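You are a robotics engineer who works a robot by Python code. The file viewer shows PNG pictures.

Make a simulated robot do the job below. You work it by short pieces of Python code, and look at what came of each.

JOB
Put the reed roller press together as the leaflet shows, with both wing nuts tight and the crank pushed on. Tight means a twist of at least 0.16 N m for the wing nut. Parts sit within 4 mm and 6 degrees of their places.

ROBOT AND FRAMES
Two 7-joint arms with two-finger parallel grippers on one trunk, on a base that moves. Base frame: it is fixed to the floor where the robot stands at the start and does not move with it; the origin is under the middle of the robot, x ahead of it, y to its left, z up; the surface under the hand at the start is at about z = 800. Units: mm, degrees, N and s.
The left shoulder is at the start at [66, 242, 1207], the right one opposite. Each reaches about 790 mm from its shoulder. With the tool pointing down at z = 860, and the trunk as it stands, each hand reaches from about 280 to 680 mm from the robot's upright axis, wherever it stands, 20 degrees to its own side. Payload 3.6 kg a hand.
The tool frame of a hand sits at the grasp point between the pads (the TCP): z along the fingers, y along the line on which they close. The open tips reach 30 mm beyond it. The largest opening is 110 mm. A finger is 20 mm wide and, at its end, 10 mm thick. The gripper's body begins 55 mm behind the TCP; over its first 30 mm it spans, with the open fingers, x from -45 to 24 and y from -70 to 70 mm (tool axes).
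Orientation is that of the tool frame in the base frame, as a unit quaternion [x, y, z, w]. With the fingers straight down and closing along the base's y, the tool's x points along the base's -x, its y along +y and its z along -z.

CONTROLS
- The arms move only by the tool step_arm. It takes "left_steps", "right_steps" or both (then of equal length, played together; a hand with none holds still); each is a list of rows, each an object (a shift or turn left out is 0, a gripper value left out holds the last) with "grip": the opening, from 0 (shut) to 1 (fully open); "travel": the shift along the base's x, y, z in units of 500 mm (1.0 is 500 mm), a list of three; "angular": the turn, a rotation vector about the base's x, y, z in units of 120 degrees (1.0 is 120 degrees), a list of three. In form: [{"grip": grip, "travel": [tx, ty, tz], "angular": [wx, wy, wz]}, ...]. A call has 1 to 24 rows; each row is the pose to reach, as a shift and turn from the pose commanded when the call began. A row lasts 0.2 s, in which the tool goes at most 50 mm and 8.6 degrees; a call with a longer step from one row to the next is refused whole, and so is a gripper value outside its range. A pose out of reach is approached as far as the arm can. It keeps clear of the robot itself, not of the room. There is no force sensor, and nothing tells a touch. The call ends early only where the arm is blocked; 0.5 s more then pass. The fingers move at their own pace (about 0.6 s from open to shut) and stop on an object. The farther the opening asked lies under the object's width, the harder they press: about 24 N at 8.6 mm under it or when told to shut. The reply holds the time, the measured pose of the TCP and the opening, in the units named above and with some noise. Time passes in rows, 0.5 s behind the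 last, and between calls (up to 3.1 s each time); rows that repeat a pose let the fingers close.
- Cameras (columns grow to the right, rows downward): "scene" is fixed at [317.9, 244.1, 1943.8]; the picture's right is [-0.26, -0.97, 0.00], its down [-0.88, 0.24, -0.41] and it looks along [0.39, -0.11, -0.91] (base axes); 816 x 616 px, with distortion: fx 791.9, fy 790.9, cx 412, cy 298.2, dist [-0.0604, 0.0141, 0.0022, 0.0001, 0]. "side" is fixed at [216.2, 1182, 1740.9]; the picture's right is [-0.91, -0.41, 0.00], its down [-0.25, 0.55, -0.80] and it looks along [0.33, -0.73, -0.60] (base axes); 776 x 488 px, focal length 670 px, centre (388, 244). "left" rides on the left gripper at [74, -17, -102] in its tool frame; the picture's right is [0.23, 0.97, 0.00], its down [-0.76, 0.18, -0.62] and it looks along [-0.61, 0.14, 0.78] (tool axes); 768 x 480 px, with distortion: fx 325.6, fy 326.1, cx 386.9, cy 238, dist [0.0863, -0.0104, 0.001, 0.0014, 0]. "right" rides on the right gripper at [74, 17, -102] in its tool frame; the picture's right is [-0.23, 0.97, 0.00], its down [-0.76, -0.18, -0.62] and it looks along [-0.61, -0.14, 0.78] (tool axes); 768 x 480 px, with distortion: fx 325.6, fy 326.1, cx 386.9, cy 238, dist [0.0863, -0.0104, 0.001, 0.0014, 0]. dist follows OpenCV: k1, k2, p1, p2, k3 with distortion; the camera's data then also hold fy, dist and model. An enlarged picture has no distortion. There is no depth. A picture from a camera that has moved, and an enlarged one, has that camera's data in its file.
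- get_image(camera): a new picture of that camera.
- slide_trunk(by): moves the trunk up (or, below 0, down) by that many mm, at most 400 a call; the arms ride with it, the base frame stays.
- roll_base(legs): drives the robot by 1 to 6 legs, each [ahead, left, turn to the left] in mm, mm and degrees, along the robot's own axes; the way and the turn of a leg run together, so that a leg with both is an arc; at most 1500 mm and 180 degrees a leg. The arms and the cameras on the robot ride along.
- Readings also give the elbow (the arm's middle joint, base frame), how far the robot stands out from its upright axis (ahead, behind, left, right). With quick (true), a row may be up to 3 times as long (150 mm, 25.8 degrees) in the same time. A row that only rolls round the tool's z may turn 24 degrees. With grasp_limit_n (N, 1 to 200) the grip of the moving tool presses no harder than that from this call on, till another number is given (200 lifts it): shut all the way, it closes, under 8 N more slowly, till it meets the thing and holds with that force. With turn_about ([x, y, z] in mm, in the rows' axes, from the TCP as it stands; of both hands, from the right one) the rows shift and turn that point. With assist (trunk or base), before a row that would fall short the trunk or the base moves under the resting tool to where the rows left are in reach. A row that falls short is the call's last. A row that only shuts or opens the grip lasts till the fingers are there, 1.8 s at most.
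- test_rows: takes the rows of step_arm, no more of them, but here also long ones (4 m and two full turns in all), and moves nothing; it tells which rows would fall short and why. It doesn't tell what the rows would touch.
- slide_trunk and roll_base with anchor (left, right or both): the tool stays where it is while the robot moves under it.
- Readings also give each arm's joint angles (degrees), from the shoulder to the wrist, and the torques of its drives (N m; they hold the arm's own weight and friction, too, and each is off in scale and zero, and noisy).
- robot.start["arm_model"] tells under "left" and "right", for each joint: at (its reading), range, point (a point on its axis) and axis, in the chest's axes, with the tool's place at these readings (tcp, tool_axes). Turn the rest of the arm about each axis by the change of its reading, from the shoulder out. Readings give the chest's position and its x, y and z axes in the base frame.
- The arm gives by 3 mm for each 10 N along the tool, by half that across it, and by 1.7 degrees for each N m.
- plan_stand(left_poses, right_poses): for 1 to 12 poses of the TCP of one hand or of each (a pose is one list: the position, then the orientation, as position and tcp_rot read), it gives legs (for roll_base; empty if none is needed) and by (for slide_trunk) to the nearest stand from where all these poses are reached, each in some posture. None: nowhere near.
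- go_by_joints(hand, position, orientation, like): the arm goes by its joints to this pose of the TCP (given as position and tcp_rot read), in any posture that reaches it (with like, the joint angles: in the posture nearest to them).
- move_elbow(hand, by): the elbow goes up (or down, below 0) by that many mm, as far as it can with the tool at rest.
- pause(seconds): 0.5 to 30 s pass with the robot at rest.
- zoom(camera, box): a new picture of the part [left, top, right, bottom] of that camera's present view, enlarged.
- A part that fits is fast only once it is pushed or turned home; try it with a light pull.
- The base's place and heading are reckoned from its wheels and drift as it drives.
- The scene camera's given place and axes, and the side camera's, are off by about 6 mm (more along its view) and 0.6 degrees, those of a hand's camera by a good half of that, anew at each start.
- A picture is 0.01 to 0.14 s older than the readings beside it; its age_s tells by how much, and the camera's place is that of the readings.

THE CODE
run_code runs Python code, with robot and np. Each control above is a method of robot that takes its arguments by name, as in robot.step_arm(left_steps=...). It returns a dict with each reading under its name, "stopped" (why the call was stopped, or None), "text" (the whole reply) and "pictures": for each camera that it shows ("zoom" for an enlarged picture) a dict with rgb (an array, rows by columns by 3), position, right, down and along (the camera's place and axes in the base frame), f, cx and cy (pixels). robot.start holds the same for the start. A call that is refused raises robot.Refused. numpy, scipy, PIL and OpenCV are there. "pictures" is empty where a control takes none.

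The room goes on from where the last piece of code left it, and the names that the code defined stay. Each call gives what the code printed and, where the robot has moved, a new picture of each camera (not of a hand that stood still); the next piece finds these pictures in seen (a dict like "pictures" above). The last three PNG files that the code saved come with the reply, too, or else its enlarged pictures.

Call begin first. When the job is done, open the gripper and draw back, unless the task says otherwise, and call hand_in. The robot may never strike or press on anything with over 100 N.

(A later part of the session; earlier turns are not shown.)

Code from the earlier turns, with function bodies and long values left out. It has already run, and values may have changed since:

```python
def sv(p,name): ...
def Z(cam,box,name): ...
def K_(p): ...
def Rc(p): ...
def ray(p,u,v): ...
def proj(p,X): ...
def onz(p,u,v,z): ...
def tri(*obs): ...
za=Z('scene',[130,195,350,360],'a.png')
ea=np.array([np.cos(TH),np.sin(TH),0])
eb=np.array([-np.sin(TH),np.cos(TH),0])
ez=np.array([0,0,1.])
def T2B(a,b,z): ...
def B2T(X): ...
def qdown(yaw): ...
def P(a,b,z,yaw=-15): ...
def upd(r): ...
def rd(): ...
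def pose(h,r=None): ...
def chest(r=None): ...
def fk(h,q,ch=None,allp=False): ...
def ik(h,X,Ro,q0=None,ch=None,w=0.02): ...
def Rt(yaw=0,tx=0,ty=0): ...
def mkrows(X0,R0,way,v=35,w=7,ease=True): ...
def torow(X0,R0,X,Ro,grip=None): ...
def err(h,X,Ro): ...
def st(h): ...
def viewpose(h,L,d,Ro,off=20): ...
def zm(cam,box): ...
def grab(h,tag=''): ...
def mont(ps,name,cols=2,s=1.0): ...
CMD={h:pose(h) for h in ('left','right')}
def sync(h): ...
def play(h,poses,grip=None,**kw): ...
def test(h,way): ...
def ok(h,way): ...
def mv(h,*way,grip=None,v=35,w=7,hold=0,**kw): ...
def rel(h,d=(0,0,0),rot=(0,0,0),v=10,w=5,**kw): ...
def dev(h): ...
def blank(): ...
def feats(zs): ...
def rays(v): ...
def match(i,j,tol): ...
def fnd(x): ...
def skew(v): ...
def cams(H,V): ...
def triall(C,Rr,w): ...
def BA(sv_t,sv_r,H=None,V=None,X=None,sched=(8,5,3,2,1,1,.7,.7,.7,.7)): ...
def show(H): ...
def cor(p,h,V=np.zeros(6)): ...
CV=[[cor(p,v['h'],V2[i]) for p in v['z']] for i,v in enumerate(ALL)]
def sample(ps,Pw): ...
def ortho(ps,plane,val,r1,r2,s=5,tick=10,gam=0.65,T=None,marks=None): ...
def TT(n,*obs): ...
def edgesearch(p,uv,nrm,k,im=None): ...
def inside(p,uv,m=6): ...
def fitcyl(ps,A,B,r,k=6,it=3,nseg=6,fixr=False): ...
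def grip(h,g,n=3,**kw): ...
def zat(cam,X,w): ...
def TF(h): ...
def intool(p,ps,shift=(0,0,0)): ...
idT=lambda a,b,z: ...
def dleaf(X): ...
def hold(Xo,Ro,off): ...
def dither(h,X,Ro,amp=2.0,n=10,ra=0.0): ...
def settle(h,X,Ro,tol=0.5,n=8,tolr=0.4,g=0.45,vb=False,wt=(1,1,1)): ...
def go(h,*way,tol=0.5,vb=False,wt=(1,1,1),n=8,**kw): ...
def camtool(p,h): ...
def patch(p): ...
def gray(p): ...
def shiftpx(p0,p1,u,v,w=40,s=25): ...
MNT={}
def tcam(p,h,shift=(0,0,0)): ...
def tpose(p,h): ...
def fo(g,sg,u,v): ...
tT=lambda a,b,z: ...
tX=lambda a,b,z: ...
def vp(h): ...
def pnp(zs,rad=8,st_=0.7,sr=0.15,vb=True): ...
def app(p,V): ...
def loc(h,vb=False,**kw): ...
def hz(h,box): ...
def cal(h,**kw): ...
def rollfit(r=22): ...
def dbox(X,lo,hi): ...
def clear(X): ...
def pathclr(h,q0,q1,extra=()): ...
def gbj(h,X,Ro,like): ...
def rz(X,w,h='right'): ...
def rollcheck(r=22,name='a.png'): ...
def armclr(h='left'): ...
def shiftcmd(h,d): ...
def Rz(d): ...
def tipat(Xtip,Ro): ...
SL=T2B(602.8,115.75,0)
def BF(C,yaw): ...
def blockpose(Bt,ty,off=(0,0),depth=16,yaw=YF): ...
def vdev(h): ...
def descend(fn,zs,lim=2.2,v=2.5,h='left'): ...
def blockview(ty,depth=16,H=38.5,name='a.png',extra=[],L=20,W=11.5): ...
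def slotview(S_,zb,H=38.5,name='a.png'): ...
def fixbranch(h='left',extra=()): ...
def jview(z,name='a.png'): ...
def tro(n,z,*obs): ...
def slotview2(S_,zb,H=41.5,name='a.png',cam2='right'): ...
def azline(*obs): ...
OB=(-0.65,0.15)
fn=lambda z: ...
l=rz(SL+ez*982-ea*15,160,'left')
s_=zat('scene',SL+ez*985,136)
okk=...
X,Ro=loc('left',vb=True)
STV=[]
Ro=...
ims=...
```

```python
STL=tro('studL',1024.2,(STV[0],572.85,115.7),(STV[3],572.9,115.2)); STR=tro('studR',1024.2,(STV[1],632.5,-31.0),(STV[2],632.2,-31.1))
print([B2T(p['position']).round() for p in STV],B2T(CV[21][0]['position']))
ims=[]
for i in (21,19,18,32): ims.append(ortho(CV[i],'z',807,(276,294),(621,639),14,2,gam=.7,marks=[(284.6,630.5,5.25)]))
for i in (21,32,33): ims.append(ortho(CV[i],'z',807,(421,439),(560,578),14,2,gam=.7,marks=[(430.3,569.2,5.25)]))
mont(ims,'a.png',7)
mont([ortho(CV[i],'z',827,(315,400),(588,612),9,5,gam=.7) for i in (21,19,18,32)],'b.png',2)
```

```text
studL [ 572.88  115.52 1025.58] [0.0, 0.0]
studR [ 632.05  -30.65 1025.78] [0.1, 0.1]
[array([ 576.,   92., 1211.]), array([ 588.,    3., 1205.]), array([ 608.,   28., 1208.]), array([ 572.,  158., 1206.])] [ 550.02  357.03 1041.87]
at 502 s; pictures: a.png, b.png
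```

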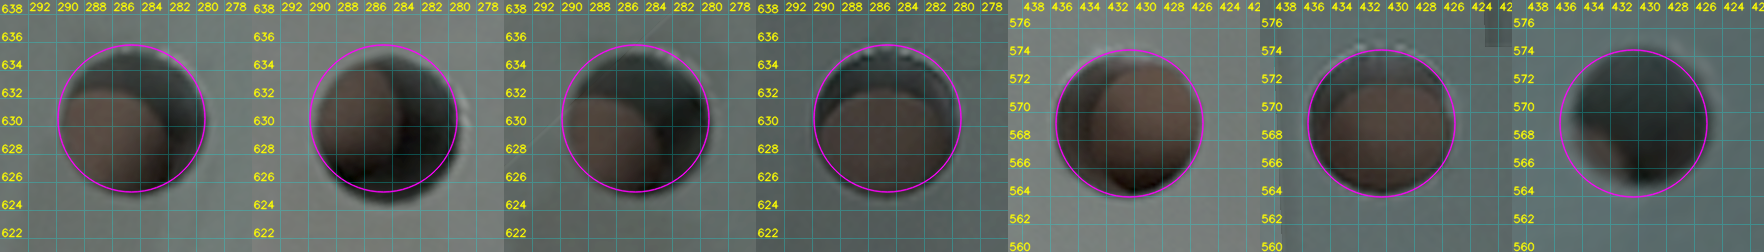

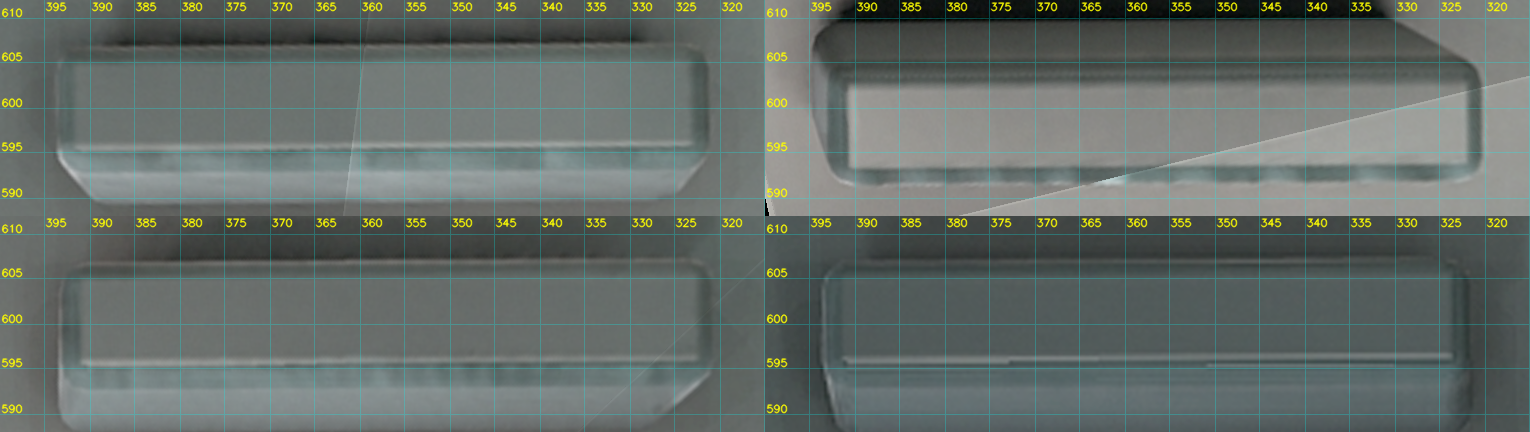

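```python
PC=T2B(599.85,357.4,807); Rg=Rt(-90+0.38); grip('left',40,1)
mv('left',(T2B(620,240,1080),Rt(-90)),(T2B(610,345,960),Rg),tipat(PC+ez*50,Rg),v=25); cal('left'); st('left')
p=hz('left',[230,0,590,225])
im=ortho(p,'z',807,(270,440),(555,645),5,10,gam=.7,marks=[(284.5,630.45,5.25),(430.3,569.25,5.25)]); mont([im,ortho(zat('scene',PC,170),'z',807,(270,440),(555,645),5,10,gam=.7,marks=[(284.5,630.45,5.25),(430.3,569.25,5.25)])],'a.png',2)
```

```text
cal 55 [-0.17  1.81 -0.22] [ 0.05  0.18 -0.15]
left abz [600.55 357.83 887.6 ] w 40.2 q [45.3, 72.1, -83.6, 129.4, 75.3, -82.7, 37.1] tq [6.88, 6.65, 3.51, 2.26, 0.05, 0.09, -0.19] elb [ 640.  619. 1192.]
at 508 s; pictures: scene, left, side, a.png
```

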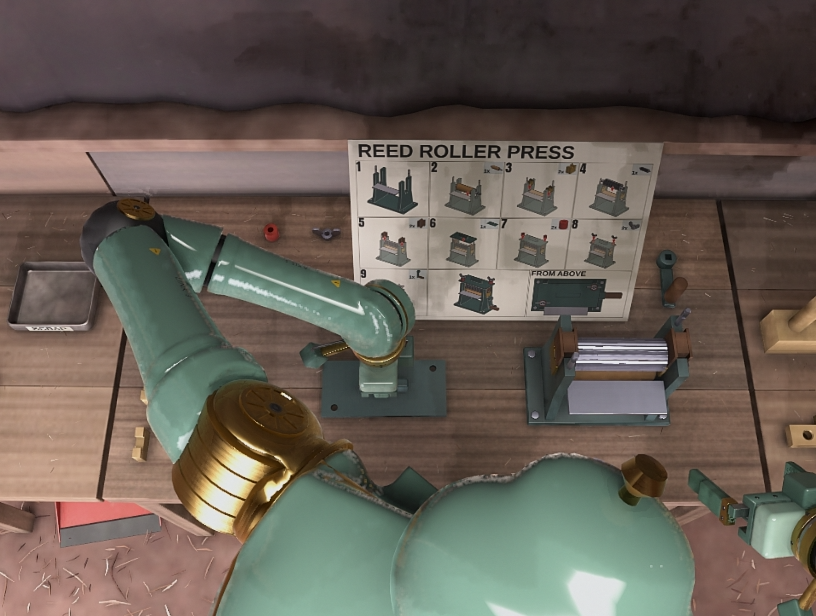

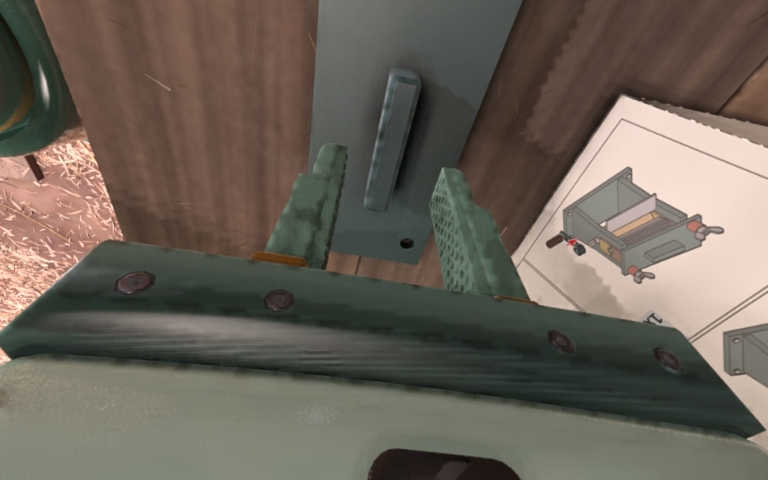

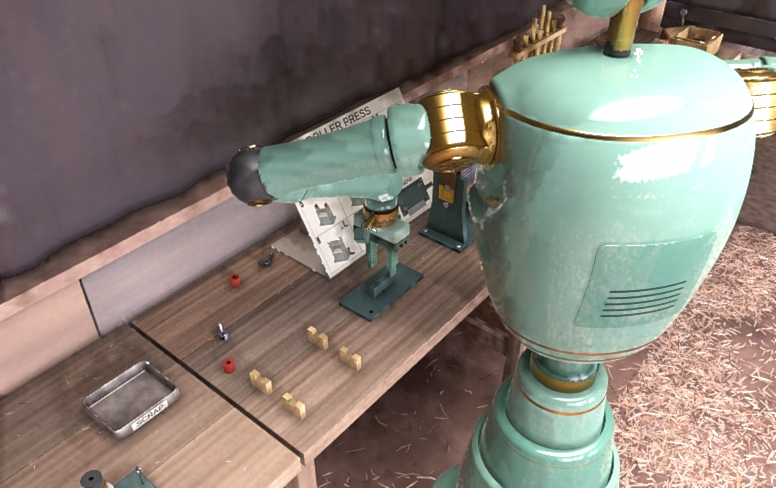

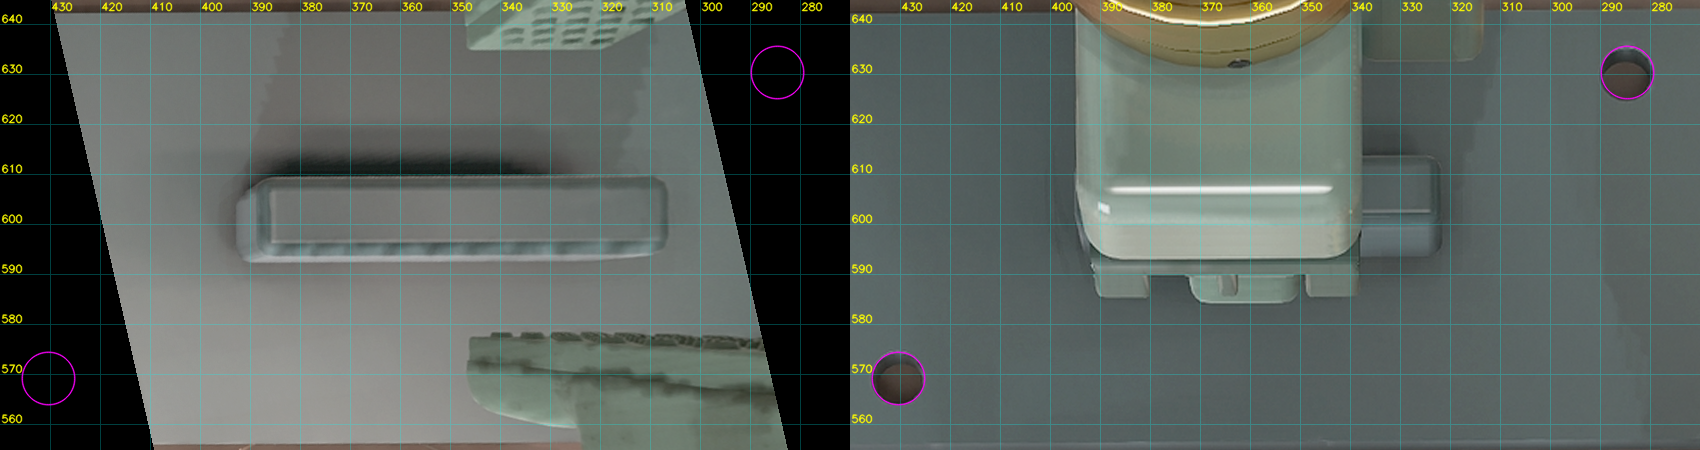

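```python
mv('left',tipat(PC+ez*4,Rg),v=8); X,Ro=loc('left',vb=True); print('in tool',Ro.inv().apply(PC-X),vdev('left'))
grip('left',0,4); X,Ro=loc('left',vb=True); OFFP=Ro.inv().apply(PC-X); print(OFFP,B2T(np.degrees((Ro*Rg.inv()).as_rotvec()))); st('left'); p0=zm('left',[230,0,590,225])
mont([ortho(zat('scene',PC,170),'z',807,(270,440),(555,645),5,10,gam=.7,marks=[(284.5,630.45,5.25),(430.3,569.25,5.25)])],'b.png',1)
if 10<rd()['left_gripper_width']<16:
    rel('left',(0,0,10),v=3); rel('left',(10,-20,100),v=15); p1=zm('left',[230,0,590,225]); st('left'); mont([p0,p1],'a.png',2)
```

```text
loc left 4 [-0.12  0.32 -0.2 ] [-0.04  0.04 -0.05]
in tool [ 1.05 -0.33 34.57] [ 0.5  -0.83  0.17]
loc left 7 [-0.7   0.92  0.17] [-0.11  0.01  0.05]
[ 1.14 -0.51 34.1 ] [-0.6   0.11 -0.08]
left abz [600.83 357.18 840.8 ] w 13.6 q [41.0, 67.7, -84.8, 122.0, 68.4, -76.3, 34.4] tq [7.75, 6.39, 3.64, 2.15, 0.14, 0.0, -0.19] elb [ 634.  609. 1169.]
left abz [611.43 335.38 951.4 ] w 13.6 q [53.2, 73.1, -78.5, 134.5, 89.9, -93.3, 40.6] tq [8.82, 5.75, 5.04, 1.63, 0.12, 0.06, -0.26] elb [ 646.  619. 1208.]
at 514 s; pictures: scene, left, side, b.png, a.png
```

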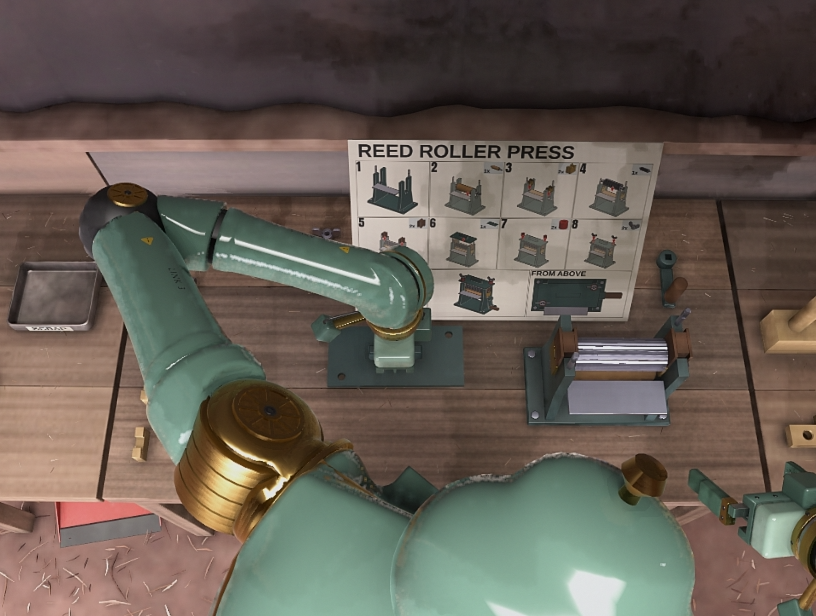

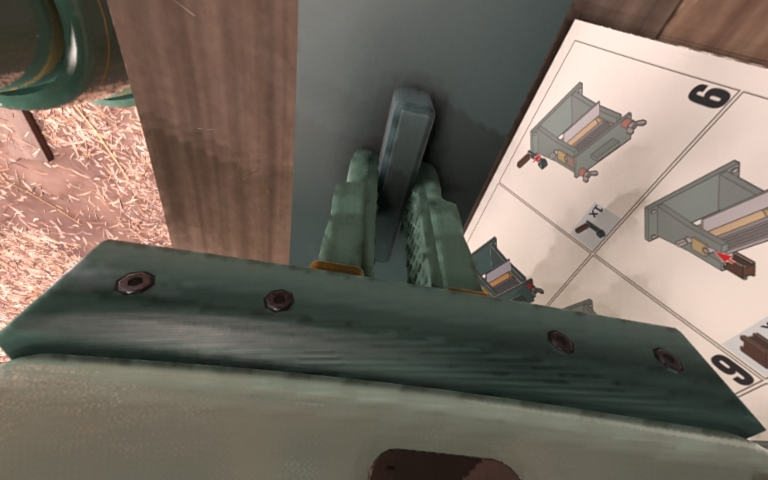

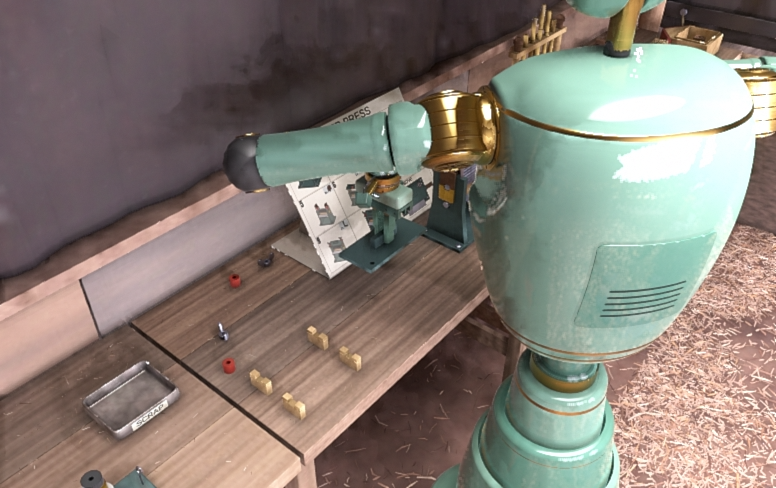

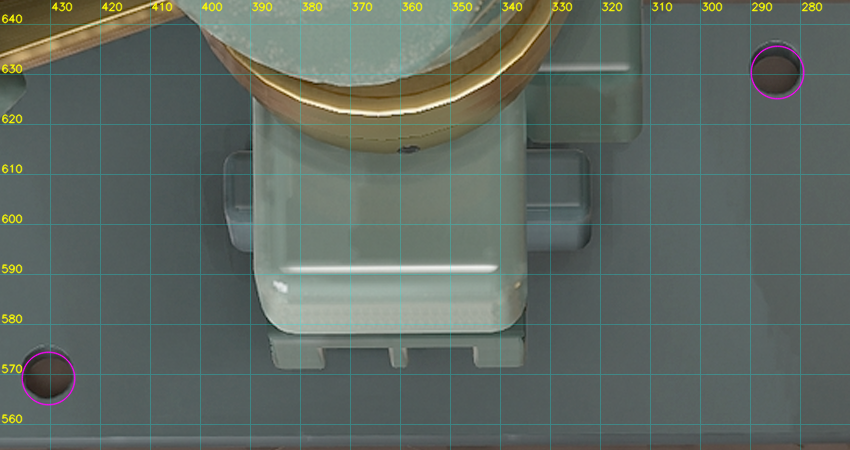

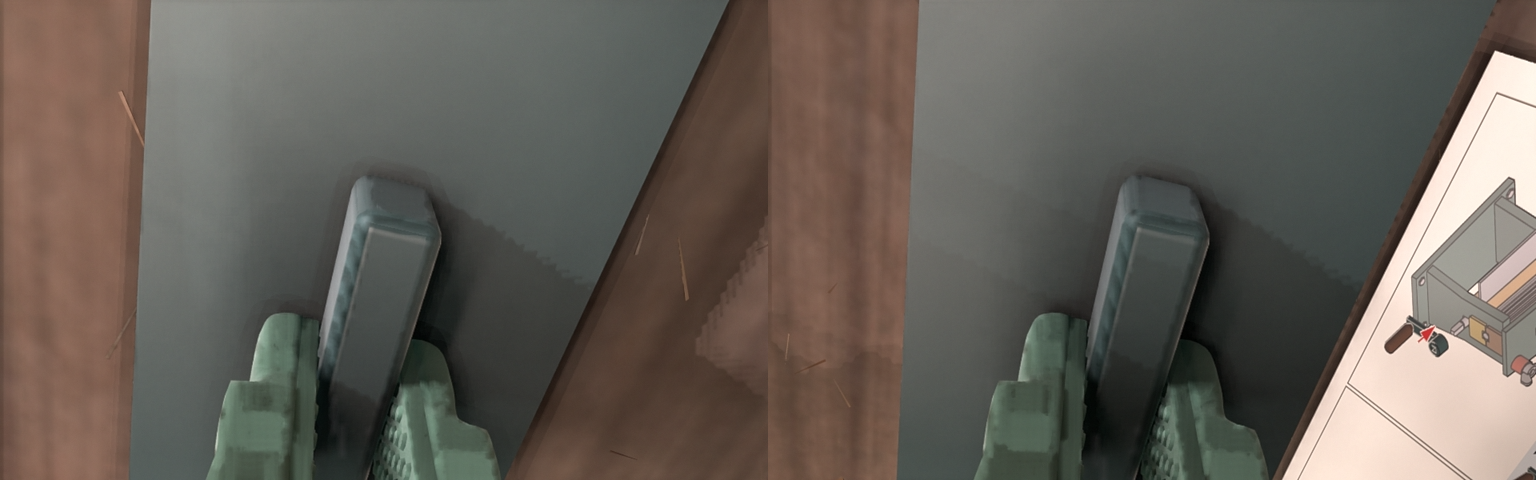

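```python
OFFP=np.array([1.0,0.15,34.1]); PT=T2B(602.47,42.43,0); Rg=Rt(-90+0.38-0.73)
fn=lambda z: hold(PT+ez*z,Rg,OFFP)   # z: top face of the plate
mv('left',(T2B(630,270,1085),Rg),v=20); mv('left',fn(1060),v=20); st('left'); cal('left')
mv('left',fn(1037),v=5,hold=1); X,Ro=loc('left',vb=True); print('err',B2T(X-CMD['left'][0]),B2T(np.degrees((Ro*CMD['left'][1].inv()).as_rotvec())))
loc('right',vb=True)
def holeview(z,name='a.png'):
    ims=[]
    for a,b,_ in (STL,STR):
        c=T2B(a,b,z); ims.append(ortho(zat('scene',c,136),'z',z,(b-14,b+14),(a-14,a+14),12,2,gam=.7,marks=[(b,a,5.25)]))
        ims.append(ortho(rz(c,128),'z',z,(b-14,b+14),(a-14,a+14),12,2,gam=.7,marks=[(b,a,5.25)]))
    mont(ims,name,4)
holeview(1037)
tp=tcam(zm('left',[230,0,590,225]),'left'); tZ=lambda a,b,z: np.array([b,a,z],float)
mont([ortho(tp,'z',10.1,(10,50),(-14,14),12,2,gam=.7,T=tZ),ortho(tp,'z',34.1,(-10,70),(-50,50),5,5,gam=.7,T=tZ)],'b.png',2)
```

```text
left abz [ 602.46   40.82 1094.  ] w 13.6 q [87.3, 19.7, -80.7, 91.4, 123.8, -119.4, 60.6] tq [18.47, -0.17, 7.43, 0.1, 0.06, 0.06, -0.2] elb [ 673.  322. 1252.]
cal 231 [-0.48 -1.31  0.1 ] [-0.32 -0.22  0.16]
loc left 227 [-0.08  0.64  0.69] [ 0.01 -0.05 -0.05]
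err [ 2.16  0.59 -0.93] [ 0.05  0.22 -0.19]
loc right 178 [ 0.59 -0.3   0.63] [-0.05 -0.12  0.05]
at 522 s; pictures: scene, left, side, a.png, b.png
```

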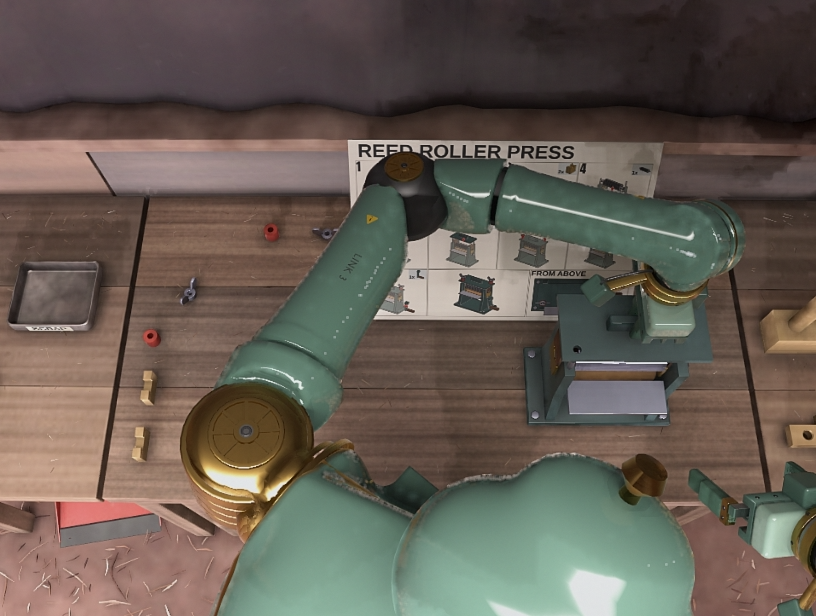

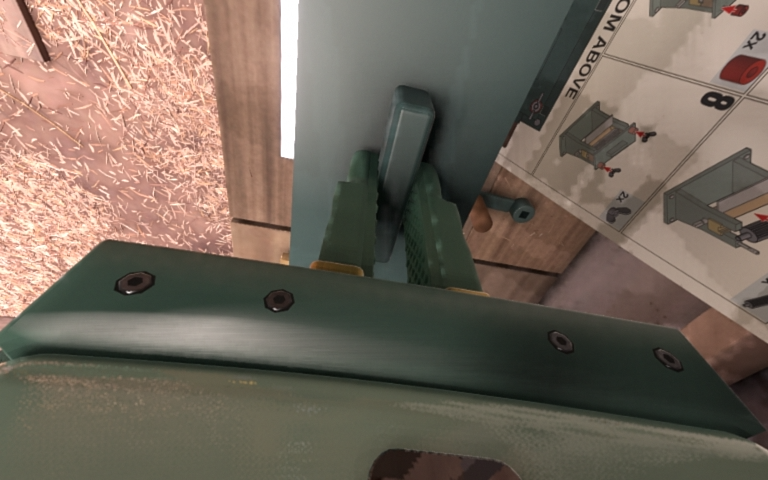

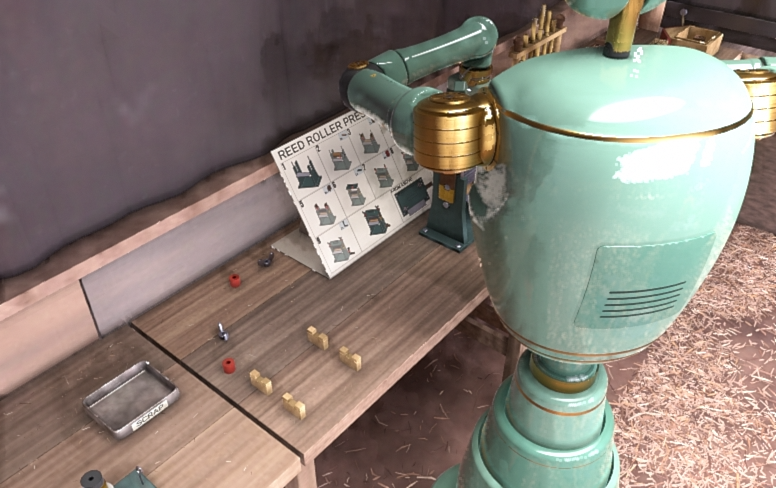

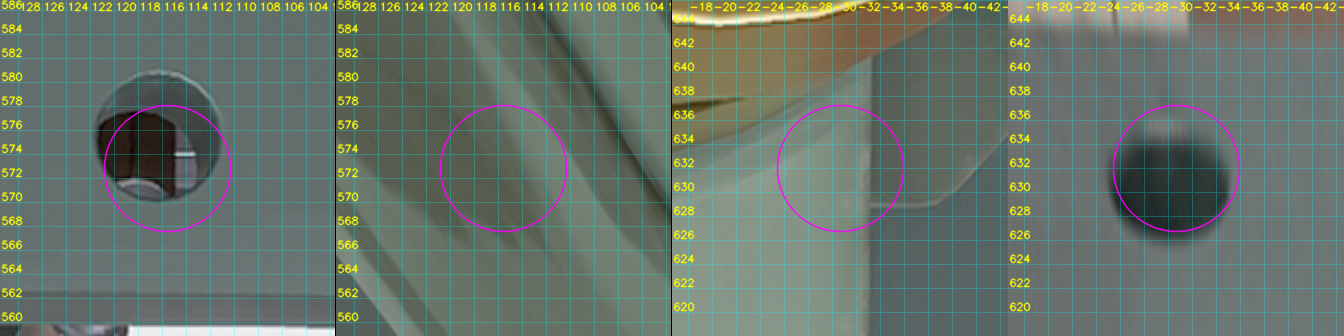

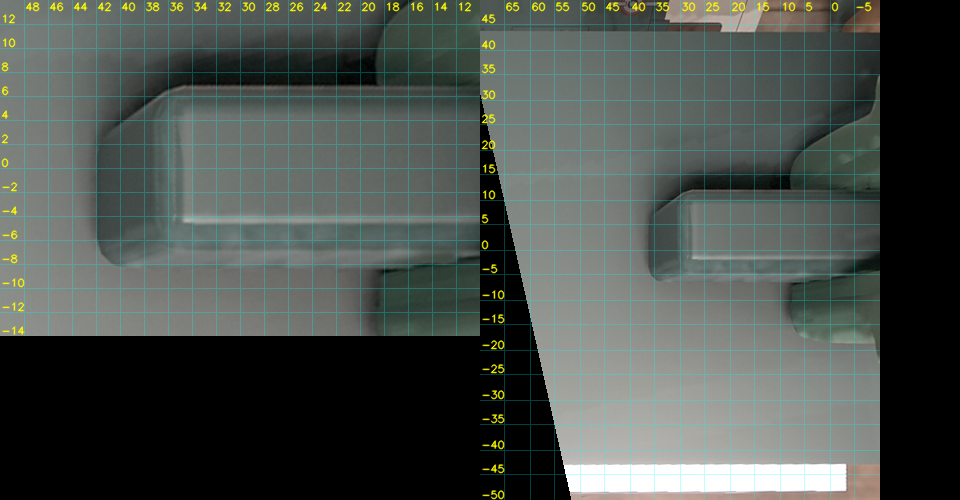

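```python
shiftcmd('left',(2.4,0.65,-0.9))
mv('left',fn(1035.5),v=3,hold=1); X,Ro=loc('left',vb=True); print('err',B2T(X-CMD['left'][0]),B2T(np.degrees((Ro*CMD['left'][1].inv()).as_rotvec()))); holeview(1035.5)
```

```text
loc left 237 [-0.11 -0.6  -1.2 ] [ 0.02 -0.03 -0.  ]
err [-0.39  0.07 -0.44] [ 0.06  0.22 -0.18]
at 522 s; pictures: scene, side, a.png
```

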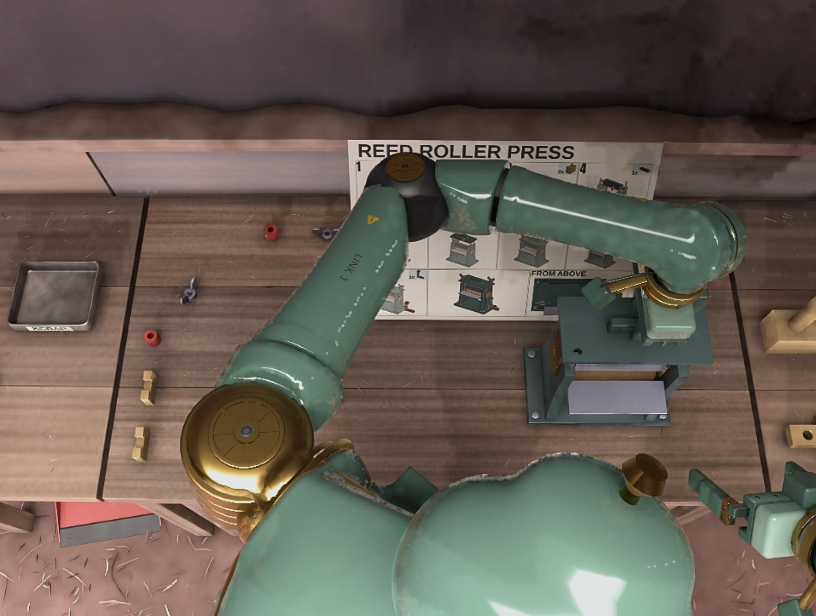

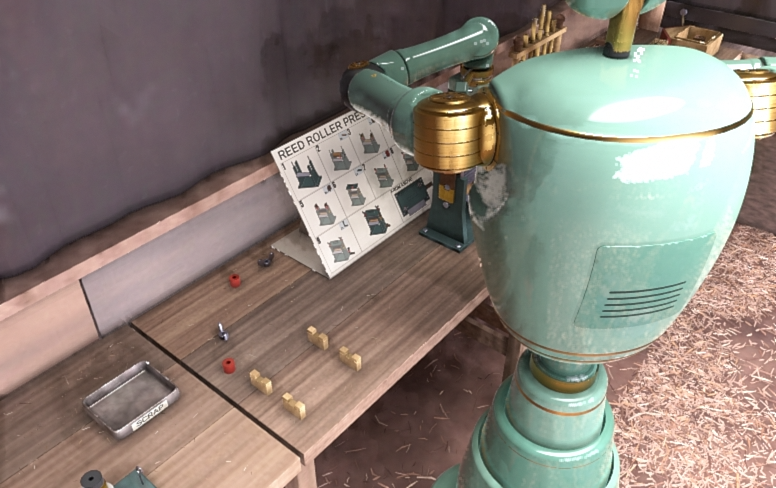

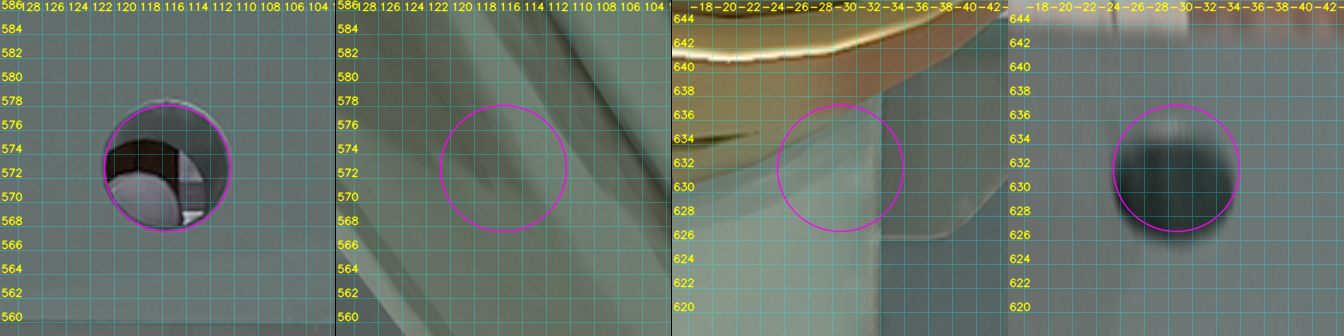

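```python
okk=descend(fn,[1032,1029,1025,1018,1008,1000],v=2.5)
if okk: okk=descend(fn,[996.5,994.5,992.5,991])
X,Ro=loc('left',vb=True); print('top',B2T(X+Ro.apply(OFFP)))
mont([zat('scene',PT+ez*995,200),rz(PT+ez*985-eb*30,256)],'a.png',2)
```

```text
1032 [-0.29  0.8  -0.07] [-0.46 -0.67 -0.1 ] [18.67, -0.26, 7.33, 0.76, 0.08, 0.08, -0.25]
1029 [-0.32 -1.26  0.91] [ 0.58 -0.29  0.8 ] [18.7, -1.43, 7.0, 0.47, 0.07, 0.08, -0.17]
1025 [-0.75 -0.13  1.06] [-0.51 -0.48  0.9 ] [19.71, -0.9, 7.16, 0.05, 0.21, -0.03, -0.2]
1018 [-1.07  0.91  1.71] [-0.22 -0.4   1.2 ] [18.65, -0.73, 6.98, 0.81, 0.35, 0.15, -0.27]
1008 [-0.07  1.71  1.31] [ 0.7  -0.36  1.2 ] [18.75, -0.32, 7.16, 0.03, 0.11, 0.0, -0.26]
1000 [0.68 0.92 0.95] [ 0.01 -0.86  0.8 ] [19.49, -1.09, 6.96, 0.49, 0.18, -0.12, -0.18]
996.5 [ 0.15  0.84 -0.15] [-0.96 -0.7   1.8 ] [17.93, -0.35, 6.66, 0.91, 0.15, 0.07, -0.21]
994.5 [-0.39  0.03  2.17] [-0.41 -0.45  1.4 ] [17.01, -0.55, 5.93, 0.77, 0.31, -0.01, -0.28]
OFF [-0.39 -0.55  3.3 ] [-0.52  0.26 -0.18]
992.5 [-0.42 -0.11  4.09] [-0.39 -0.55  3.3 ] [14.14, 0.1, 4.45, -0.18, 0.35, -0.03, -0.31]
HELD UP
loc left 167 [-0.31 -0.55 -0.28] [ 0.01 -0.08  0.09]
top [601.39  42.55 996.44]
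at 531 s; pictures: scene, left, side, a.png
```

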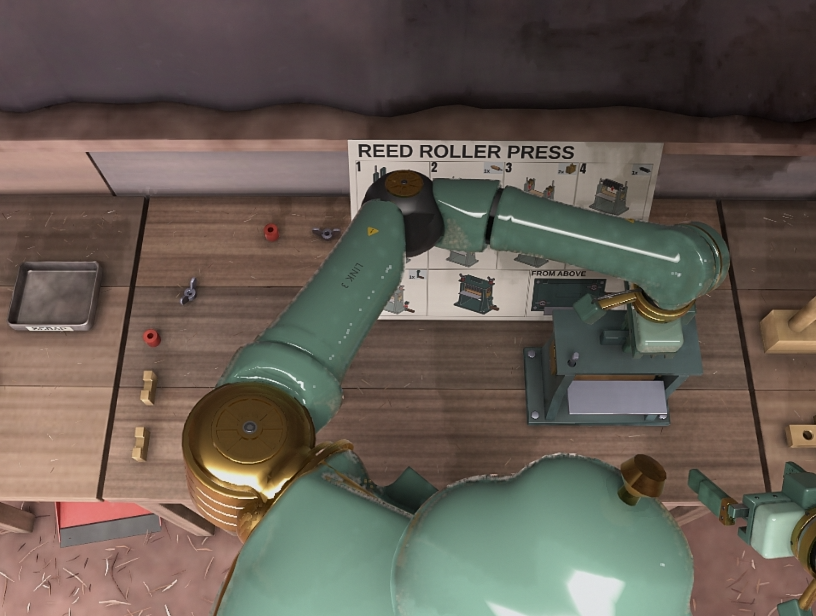

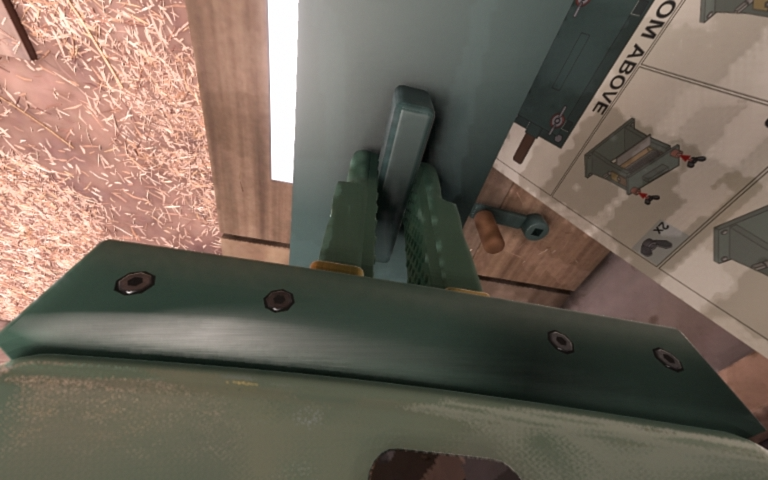

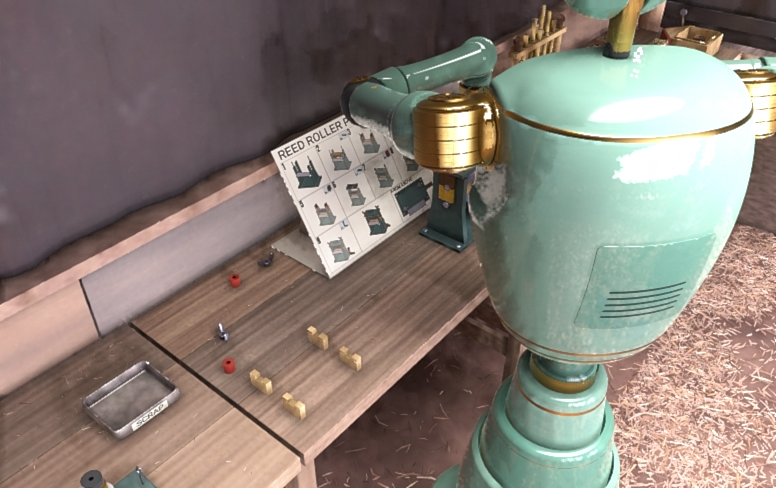

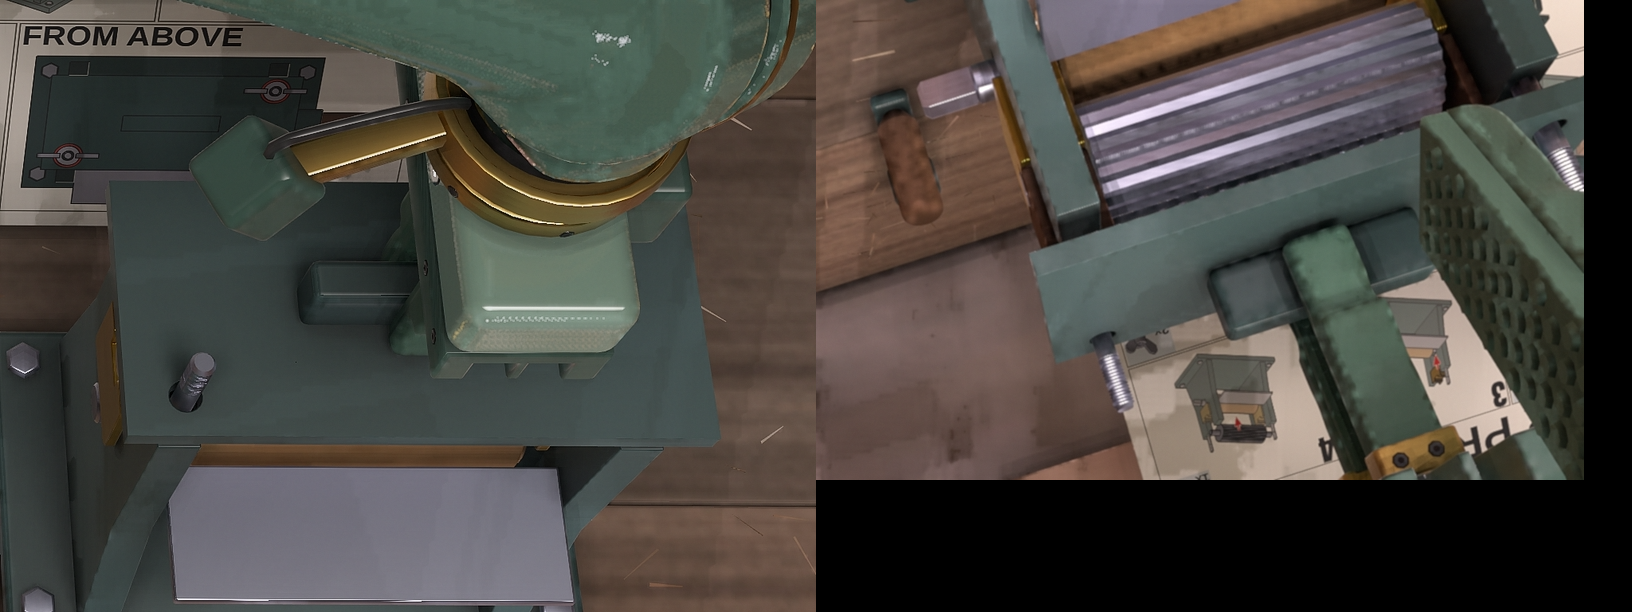

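```python
mv('left',fn(995),v=3); grip('left',30,3); mv('left',fn(1065),v=15)
mv('left',(T2B(640,230,1100),Rt(-70)),(T2B(715,420,1080),Rt(-50)),(T2B(720,640,950),Rt(-30)),v=30); grip('left',60,1); st('left')
Rv=Rt(-10,0,10); X=T2B(680,705,820+180)-Rv.apply(MNT['left'][0]); mv('left',(X,Rv),v=20); cal('left')
VA=[rz(T2B(678,718,820),128,'left'),rz(T2B(755,668,812),128,'left')]
Rv=Rt(-10,0,10); X=T2B(750,665,815+180)-Rv.apply(MNT['left'][0]); mv('left',(X,Rv),v=20); cal('left')
VB=[rz(T2B(755,668,812),128,'left')]
sr=zat('side',T2B(720,690,810),130)
mont([VA[0],VA[1],VB[0],sr],'a.png',2)
```

```text
left abz [719.29 639.14 951.6 ] w 59.6 q [75.2, 113.5, -106.4, 106.9, 105.2, -64.9, 19.9] tq [0.9, 5.2, 4.93, -1.41, 0.13, 0.01, -0.23] elb [ 504.  744. 1309.]
cal 44 [-1.33 -0.46  1.48] [-0.19  0.18 -0.04]
cal 46 [ 0.6  -1.06 -0.6 ] [-0.13  0.09 -0.1 ]
at 546 s; pictures: scene, left, side, a.png
```

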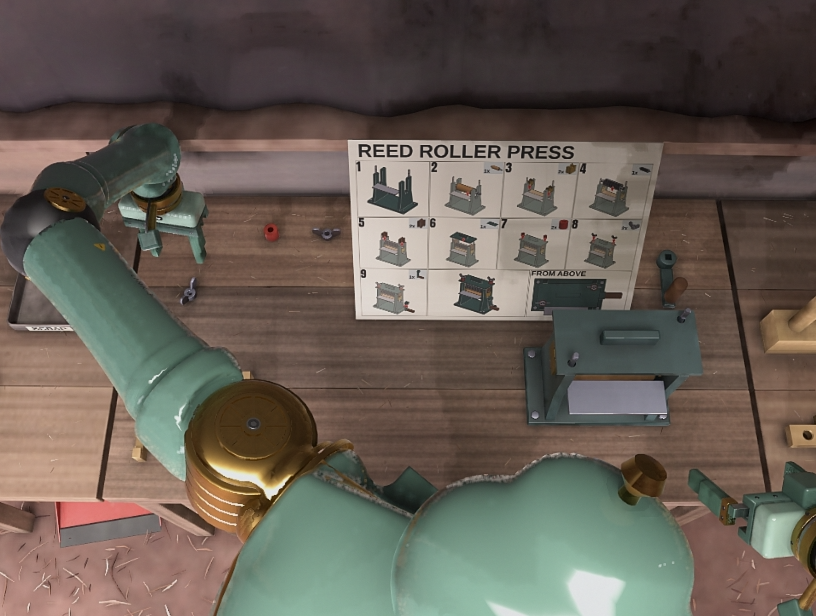

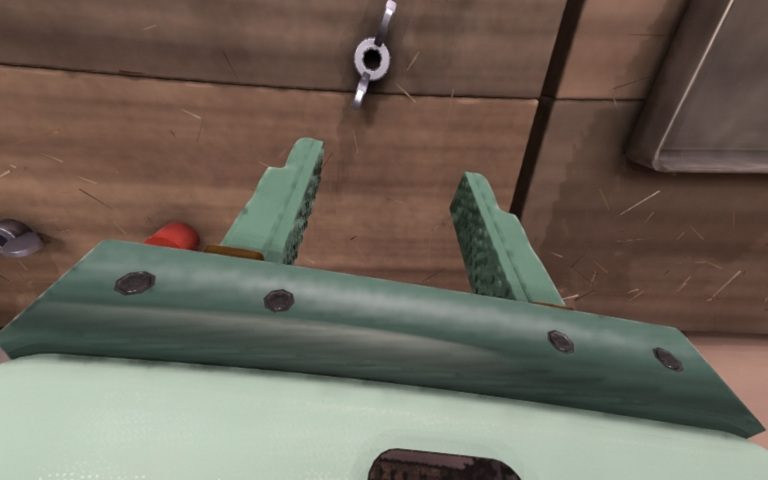

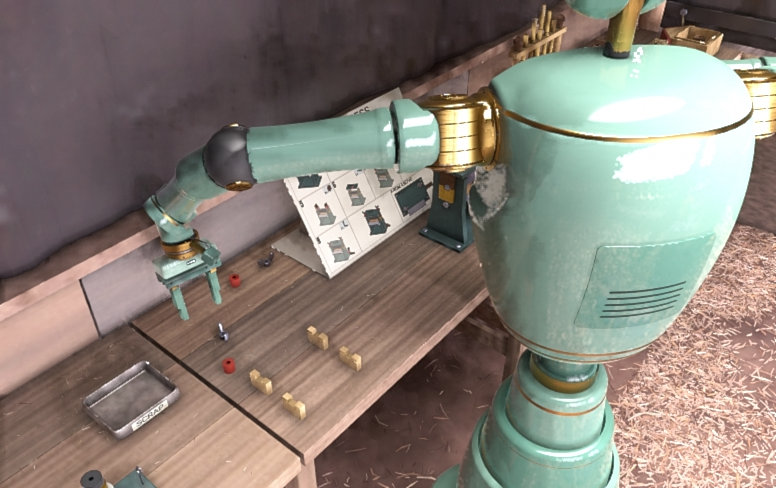

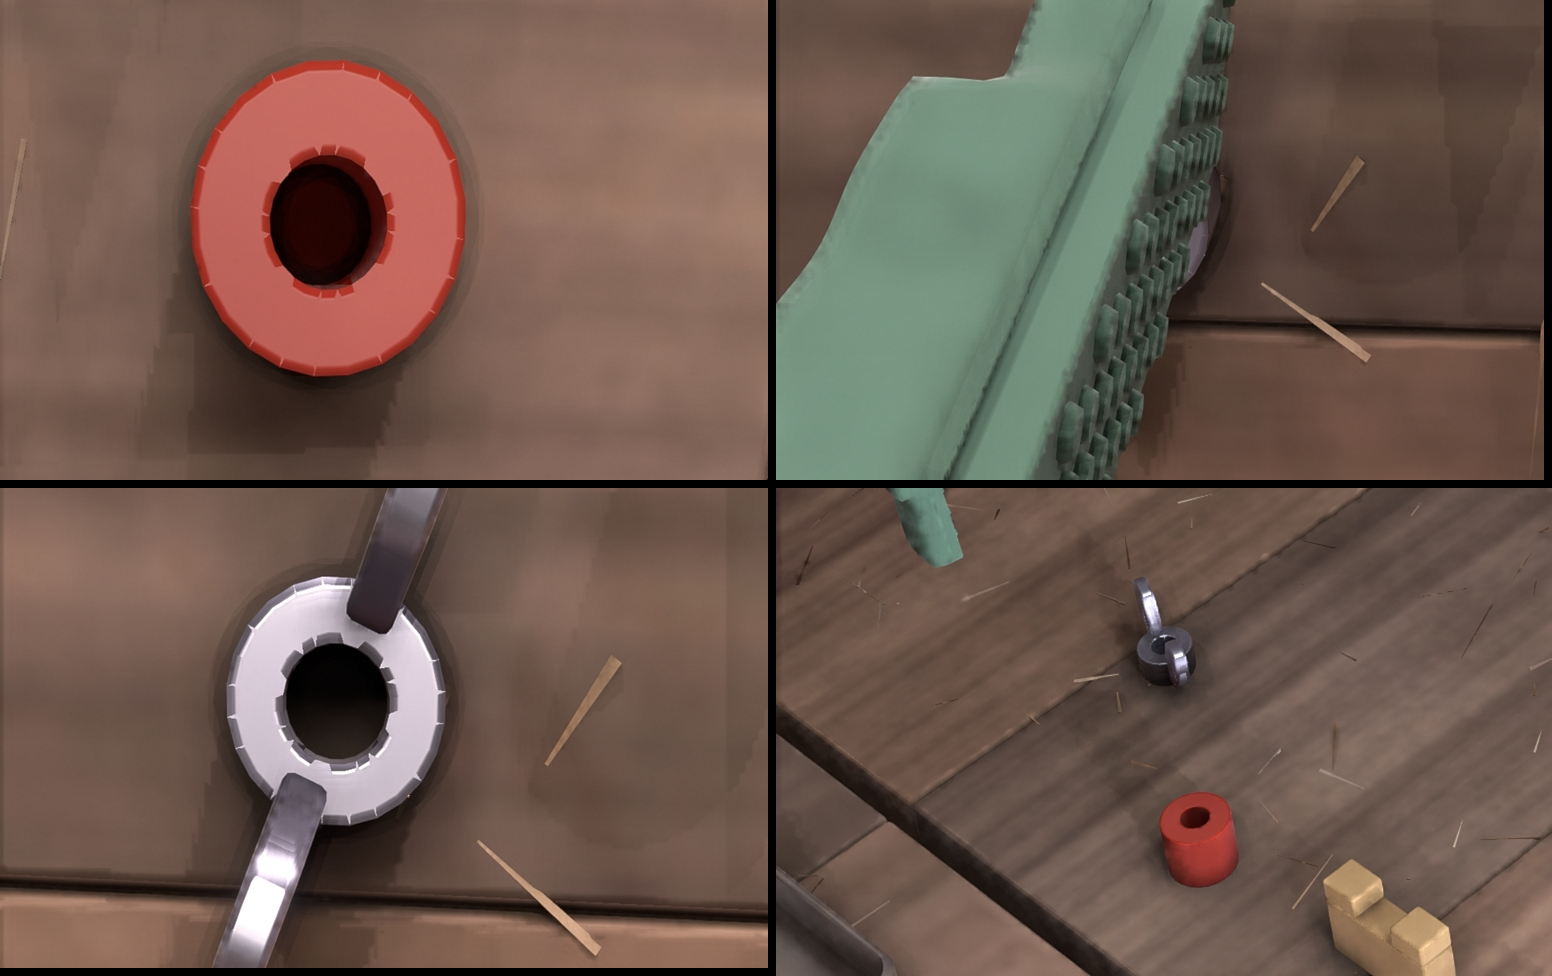

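```python
RED2=TT('red2',(VA[0],328,220),(sr,419,329)); NUT2=TT('nut2',(VB[0],336,213),(sr,389,154),(cor(za,'scene'),224,362))
sr1=zat('side',T2B(860,500,810),130); sc1=zat('scene',T2B(860,500,810),136); VBw=rz(T2B(*NUT2),200,'left')
ims=[ortho(VA[0],'z',RED2[2],(RED2[1]-14,RED2[1]+14),(RED2[0]-14,RED2[0]+14),14,2,gam=.8,marks=[(RED2[1],RED2[0],11),(RED2[1],RED2[0],4.7)]),
 ortho(VBw,'z',NUT2[2],(NUT2[1]-14,NUT2[1]+14),(NUT2[0]-14,NUT2[0]+14),14,2,gam=.8,marks=[(NUT2[1],NUT2[0],9),(NUT2[1],NUT2[0],4.3)]),
 ortho(VBw,'z',824,(NUT2[1]-28,NUT2[1]+28),(NUT2[0]-28,NUT2[0]+28),7,5,gam=.8,marks=[(NUT2[1],NUT2[0],22)])]
mont(ims,'a.png',3); mont([sr1,sc1],'b.png',2)
```

```text
red2 [676.98 713.15 820.37] [0.1, 0.1]
nut2 [753.2  663.66 811.38] [0.3, 0.2, 0.2]
at 546 s; pictures: a.png, b.png
```

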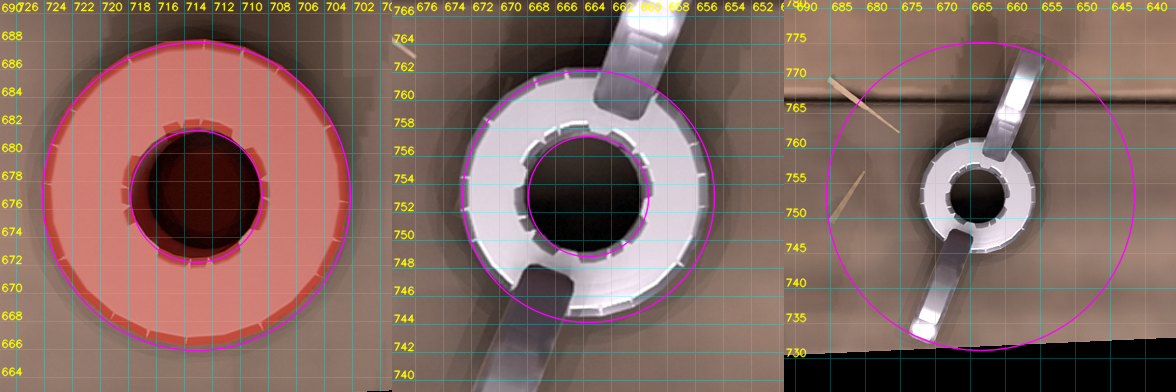

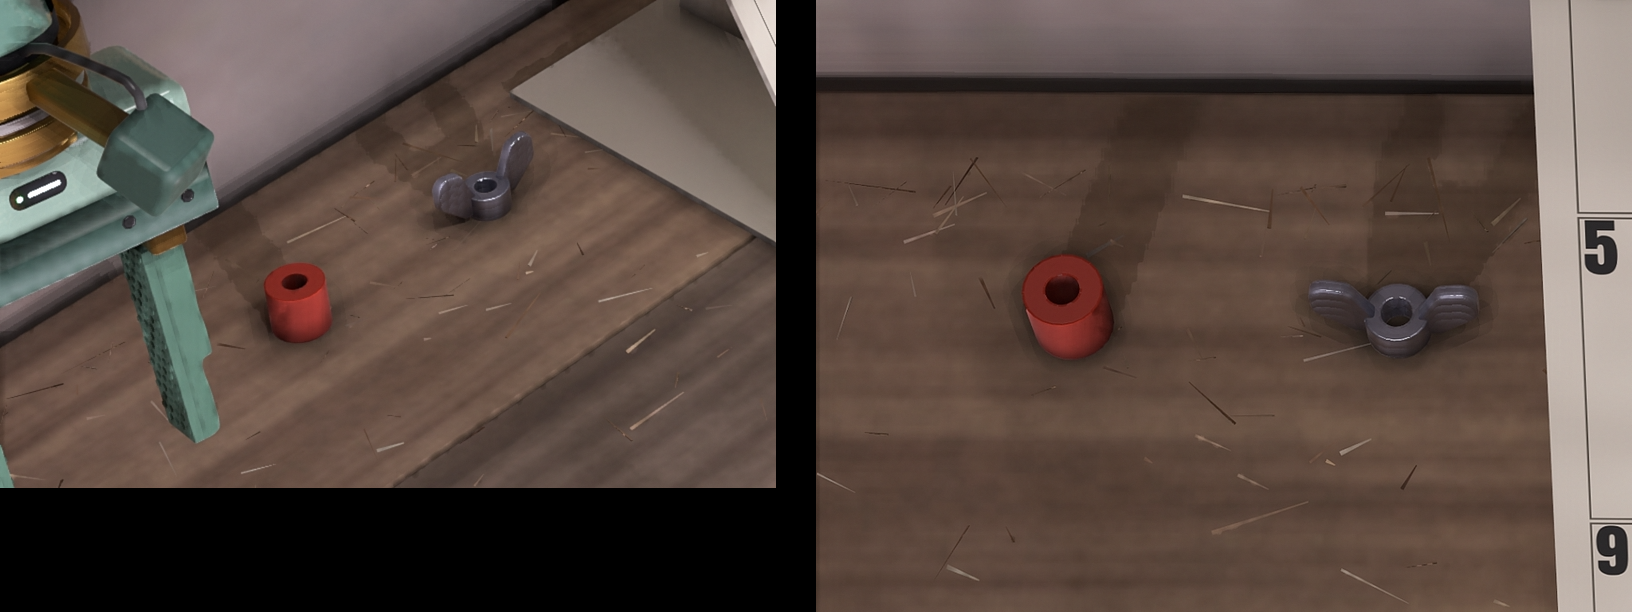

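```python
RED1=TT('red1',(sr1,295,281),(sc1,246,289)); NUT1=TT('nut1',(sr1,486,185),(sc1,580,310))
Bt=T2B(677.1,713.1,820.3); Rg=Rt(-20,0,10); grip('left',42,1)
mv('left',tipat(Bt+ez*25,Rg),v=20); cal('left'); p=rz(Bt,128,'left')
def circ(p,C,rs,w=14,s=14,T=None): 
    return ortho(p,'z',C[2],(C[1]-w,C[1]+w),(C[0]-w,C[0]+w),s,2,gam=.8,T=T,marks=[(C[1],C[0],r_) for r_ in rs])
im0=circ(p,B2T(Bt),(11,4.7))
px=im0[14*14-100:14*14+100,14*14-100:14*14+100].reshape(-1,3).mean(0); print(px)
def inhand(ty,depth,rs,w=14,s=14):
    Ro=Rt(-90,0,ty); Mi=Ro.inv().as_matrix(); T=lambda a,b,z: np.array([0,0,30.])+Mi@(T2B(a,b,z+depth))
    p=tcam(zm('left',[310,115,480,221]),'left'); return p,circ(p,(0,0,0),rs,w,s,T)
if px[0]>1.4*px[1]:
    mv('left',tipat(Bt-ez*13,Rg),v=8); print(vdev('left')); grip('left',0,4); st('left')
    rel('left',(0,0,8),v=3); rel('left',(10,-20,60),v=15); p,im=inhand(10,13,(11,4.7)); mont([np.hstack([im0,p['rgb'][:392],im])],'a.png',1)
```

```text
red1 [859.81 542.83 820.36] [0.1, 0.1]
nut1 [858.5  452.93 810.36] [0.4, 0.4]
cal 26 [-0.06  1.58  0.93] [ 0.03 -0.24  0.01]
[148.14  76.49  73.12]
[-1.04 -0.99  0.03]
left abz [681.66 710.02 835.2 ] w 19.9 q [73.4, 97.4, -133.2, 84.6, 116.1, -43.4, 8.3] tq [1.52, 5.93, 1.84, -2.39, 0.14, -0.16, -0.22] elb [ 569.  712. 1275.]
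at 556 s; pictures: scene, left, side, a.png
```

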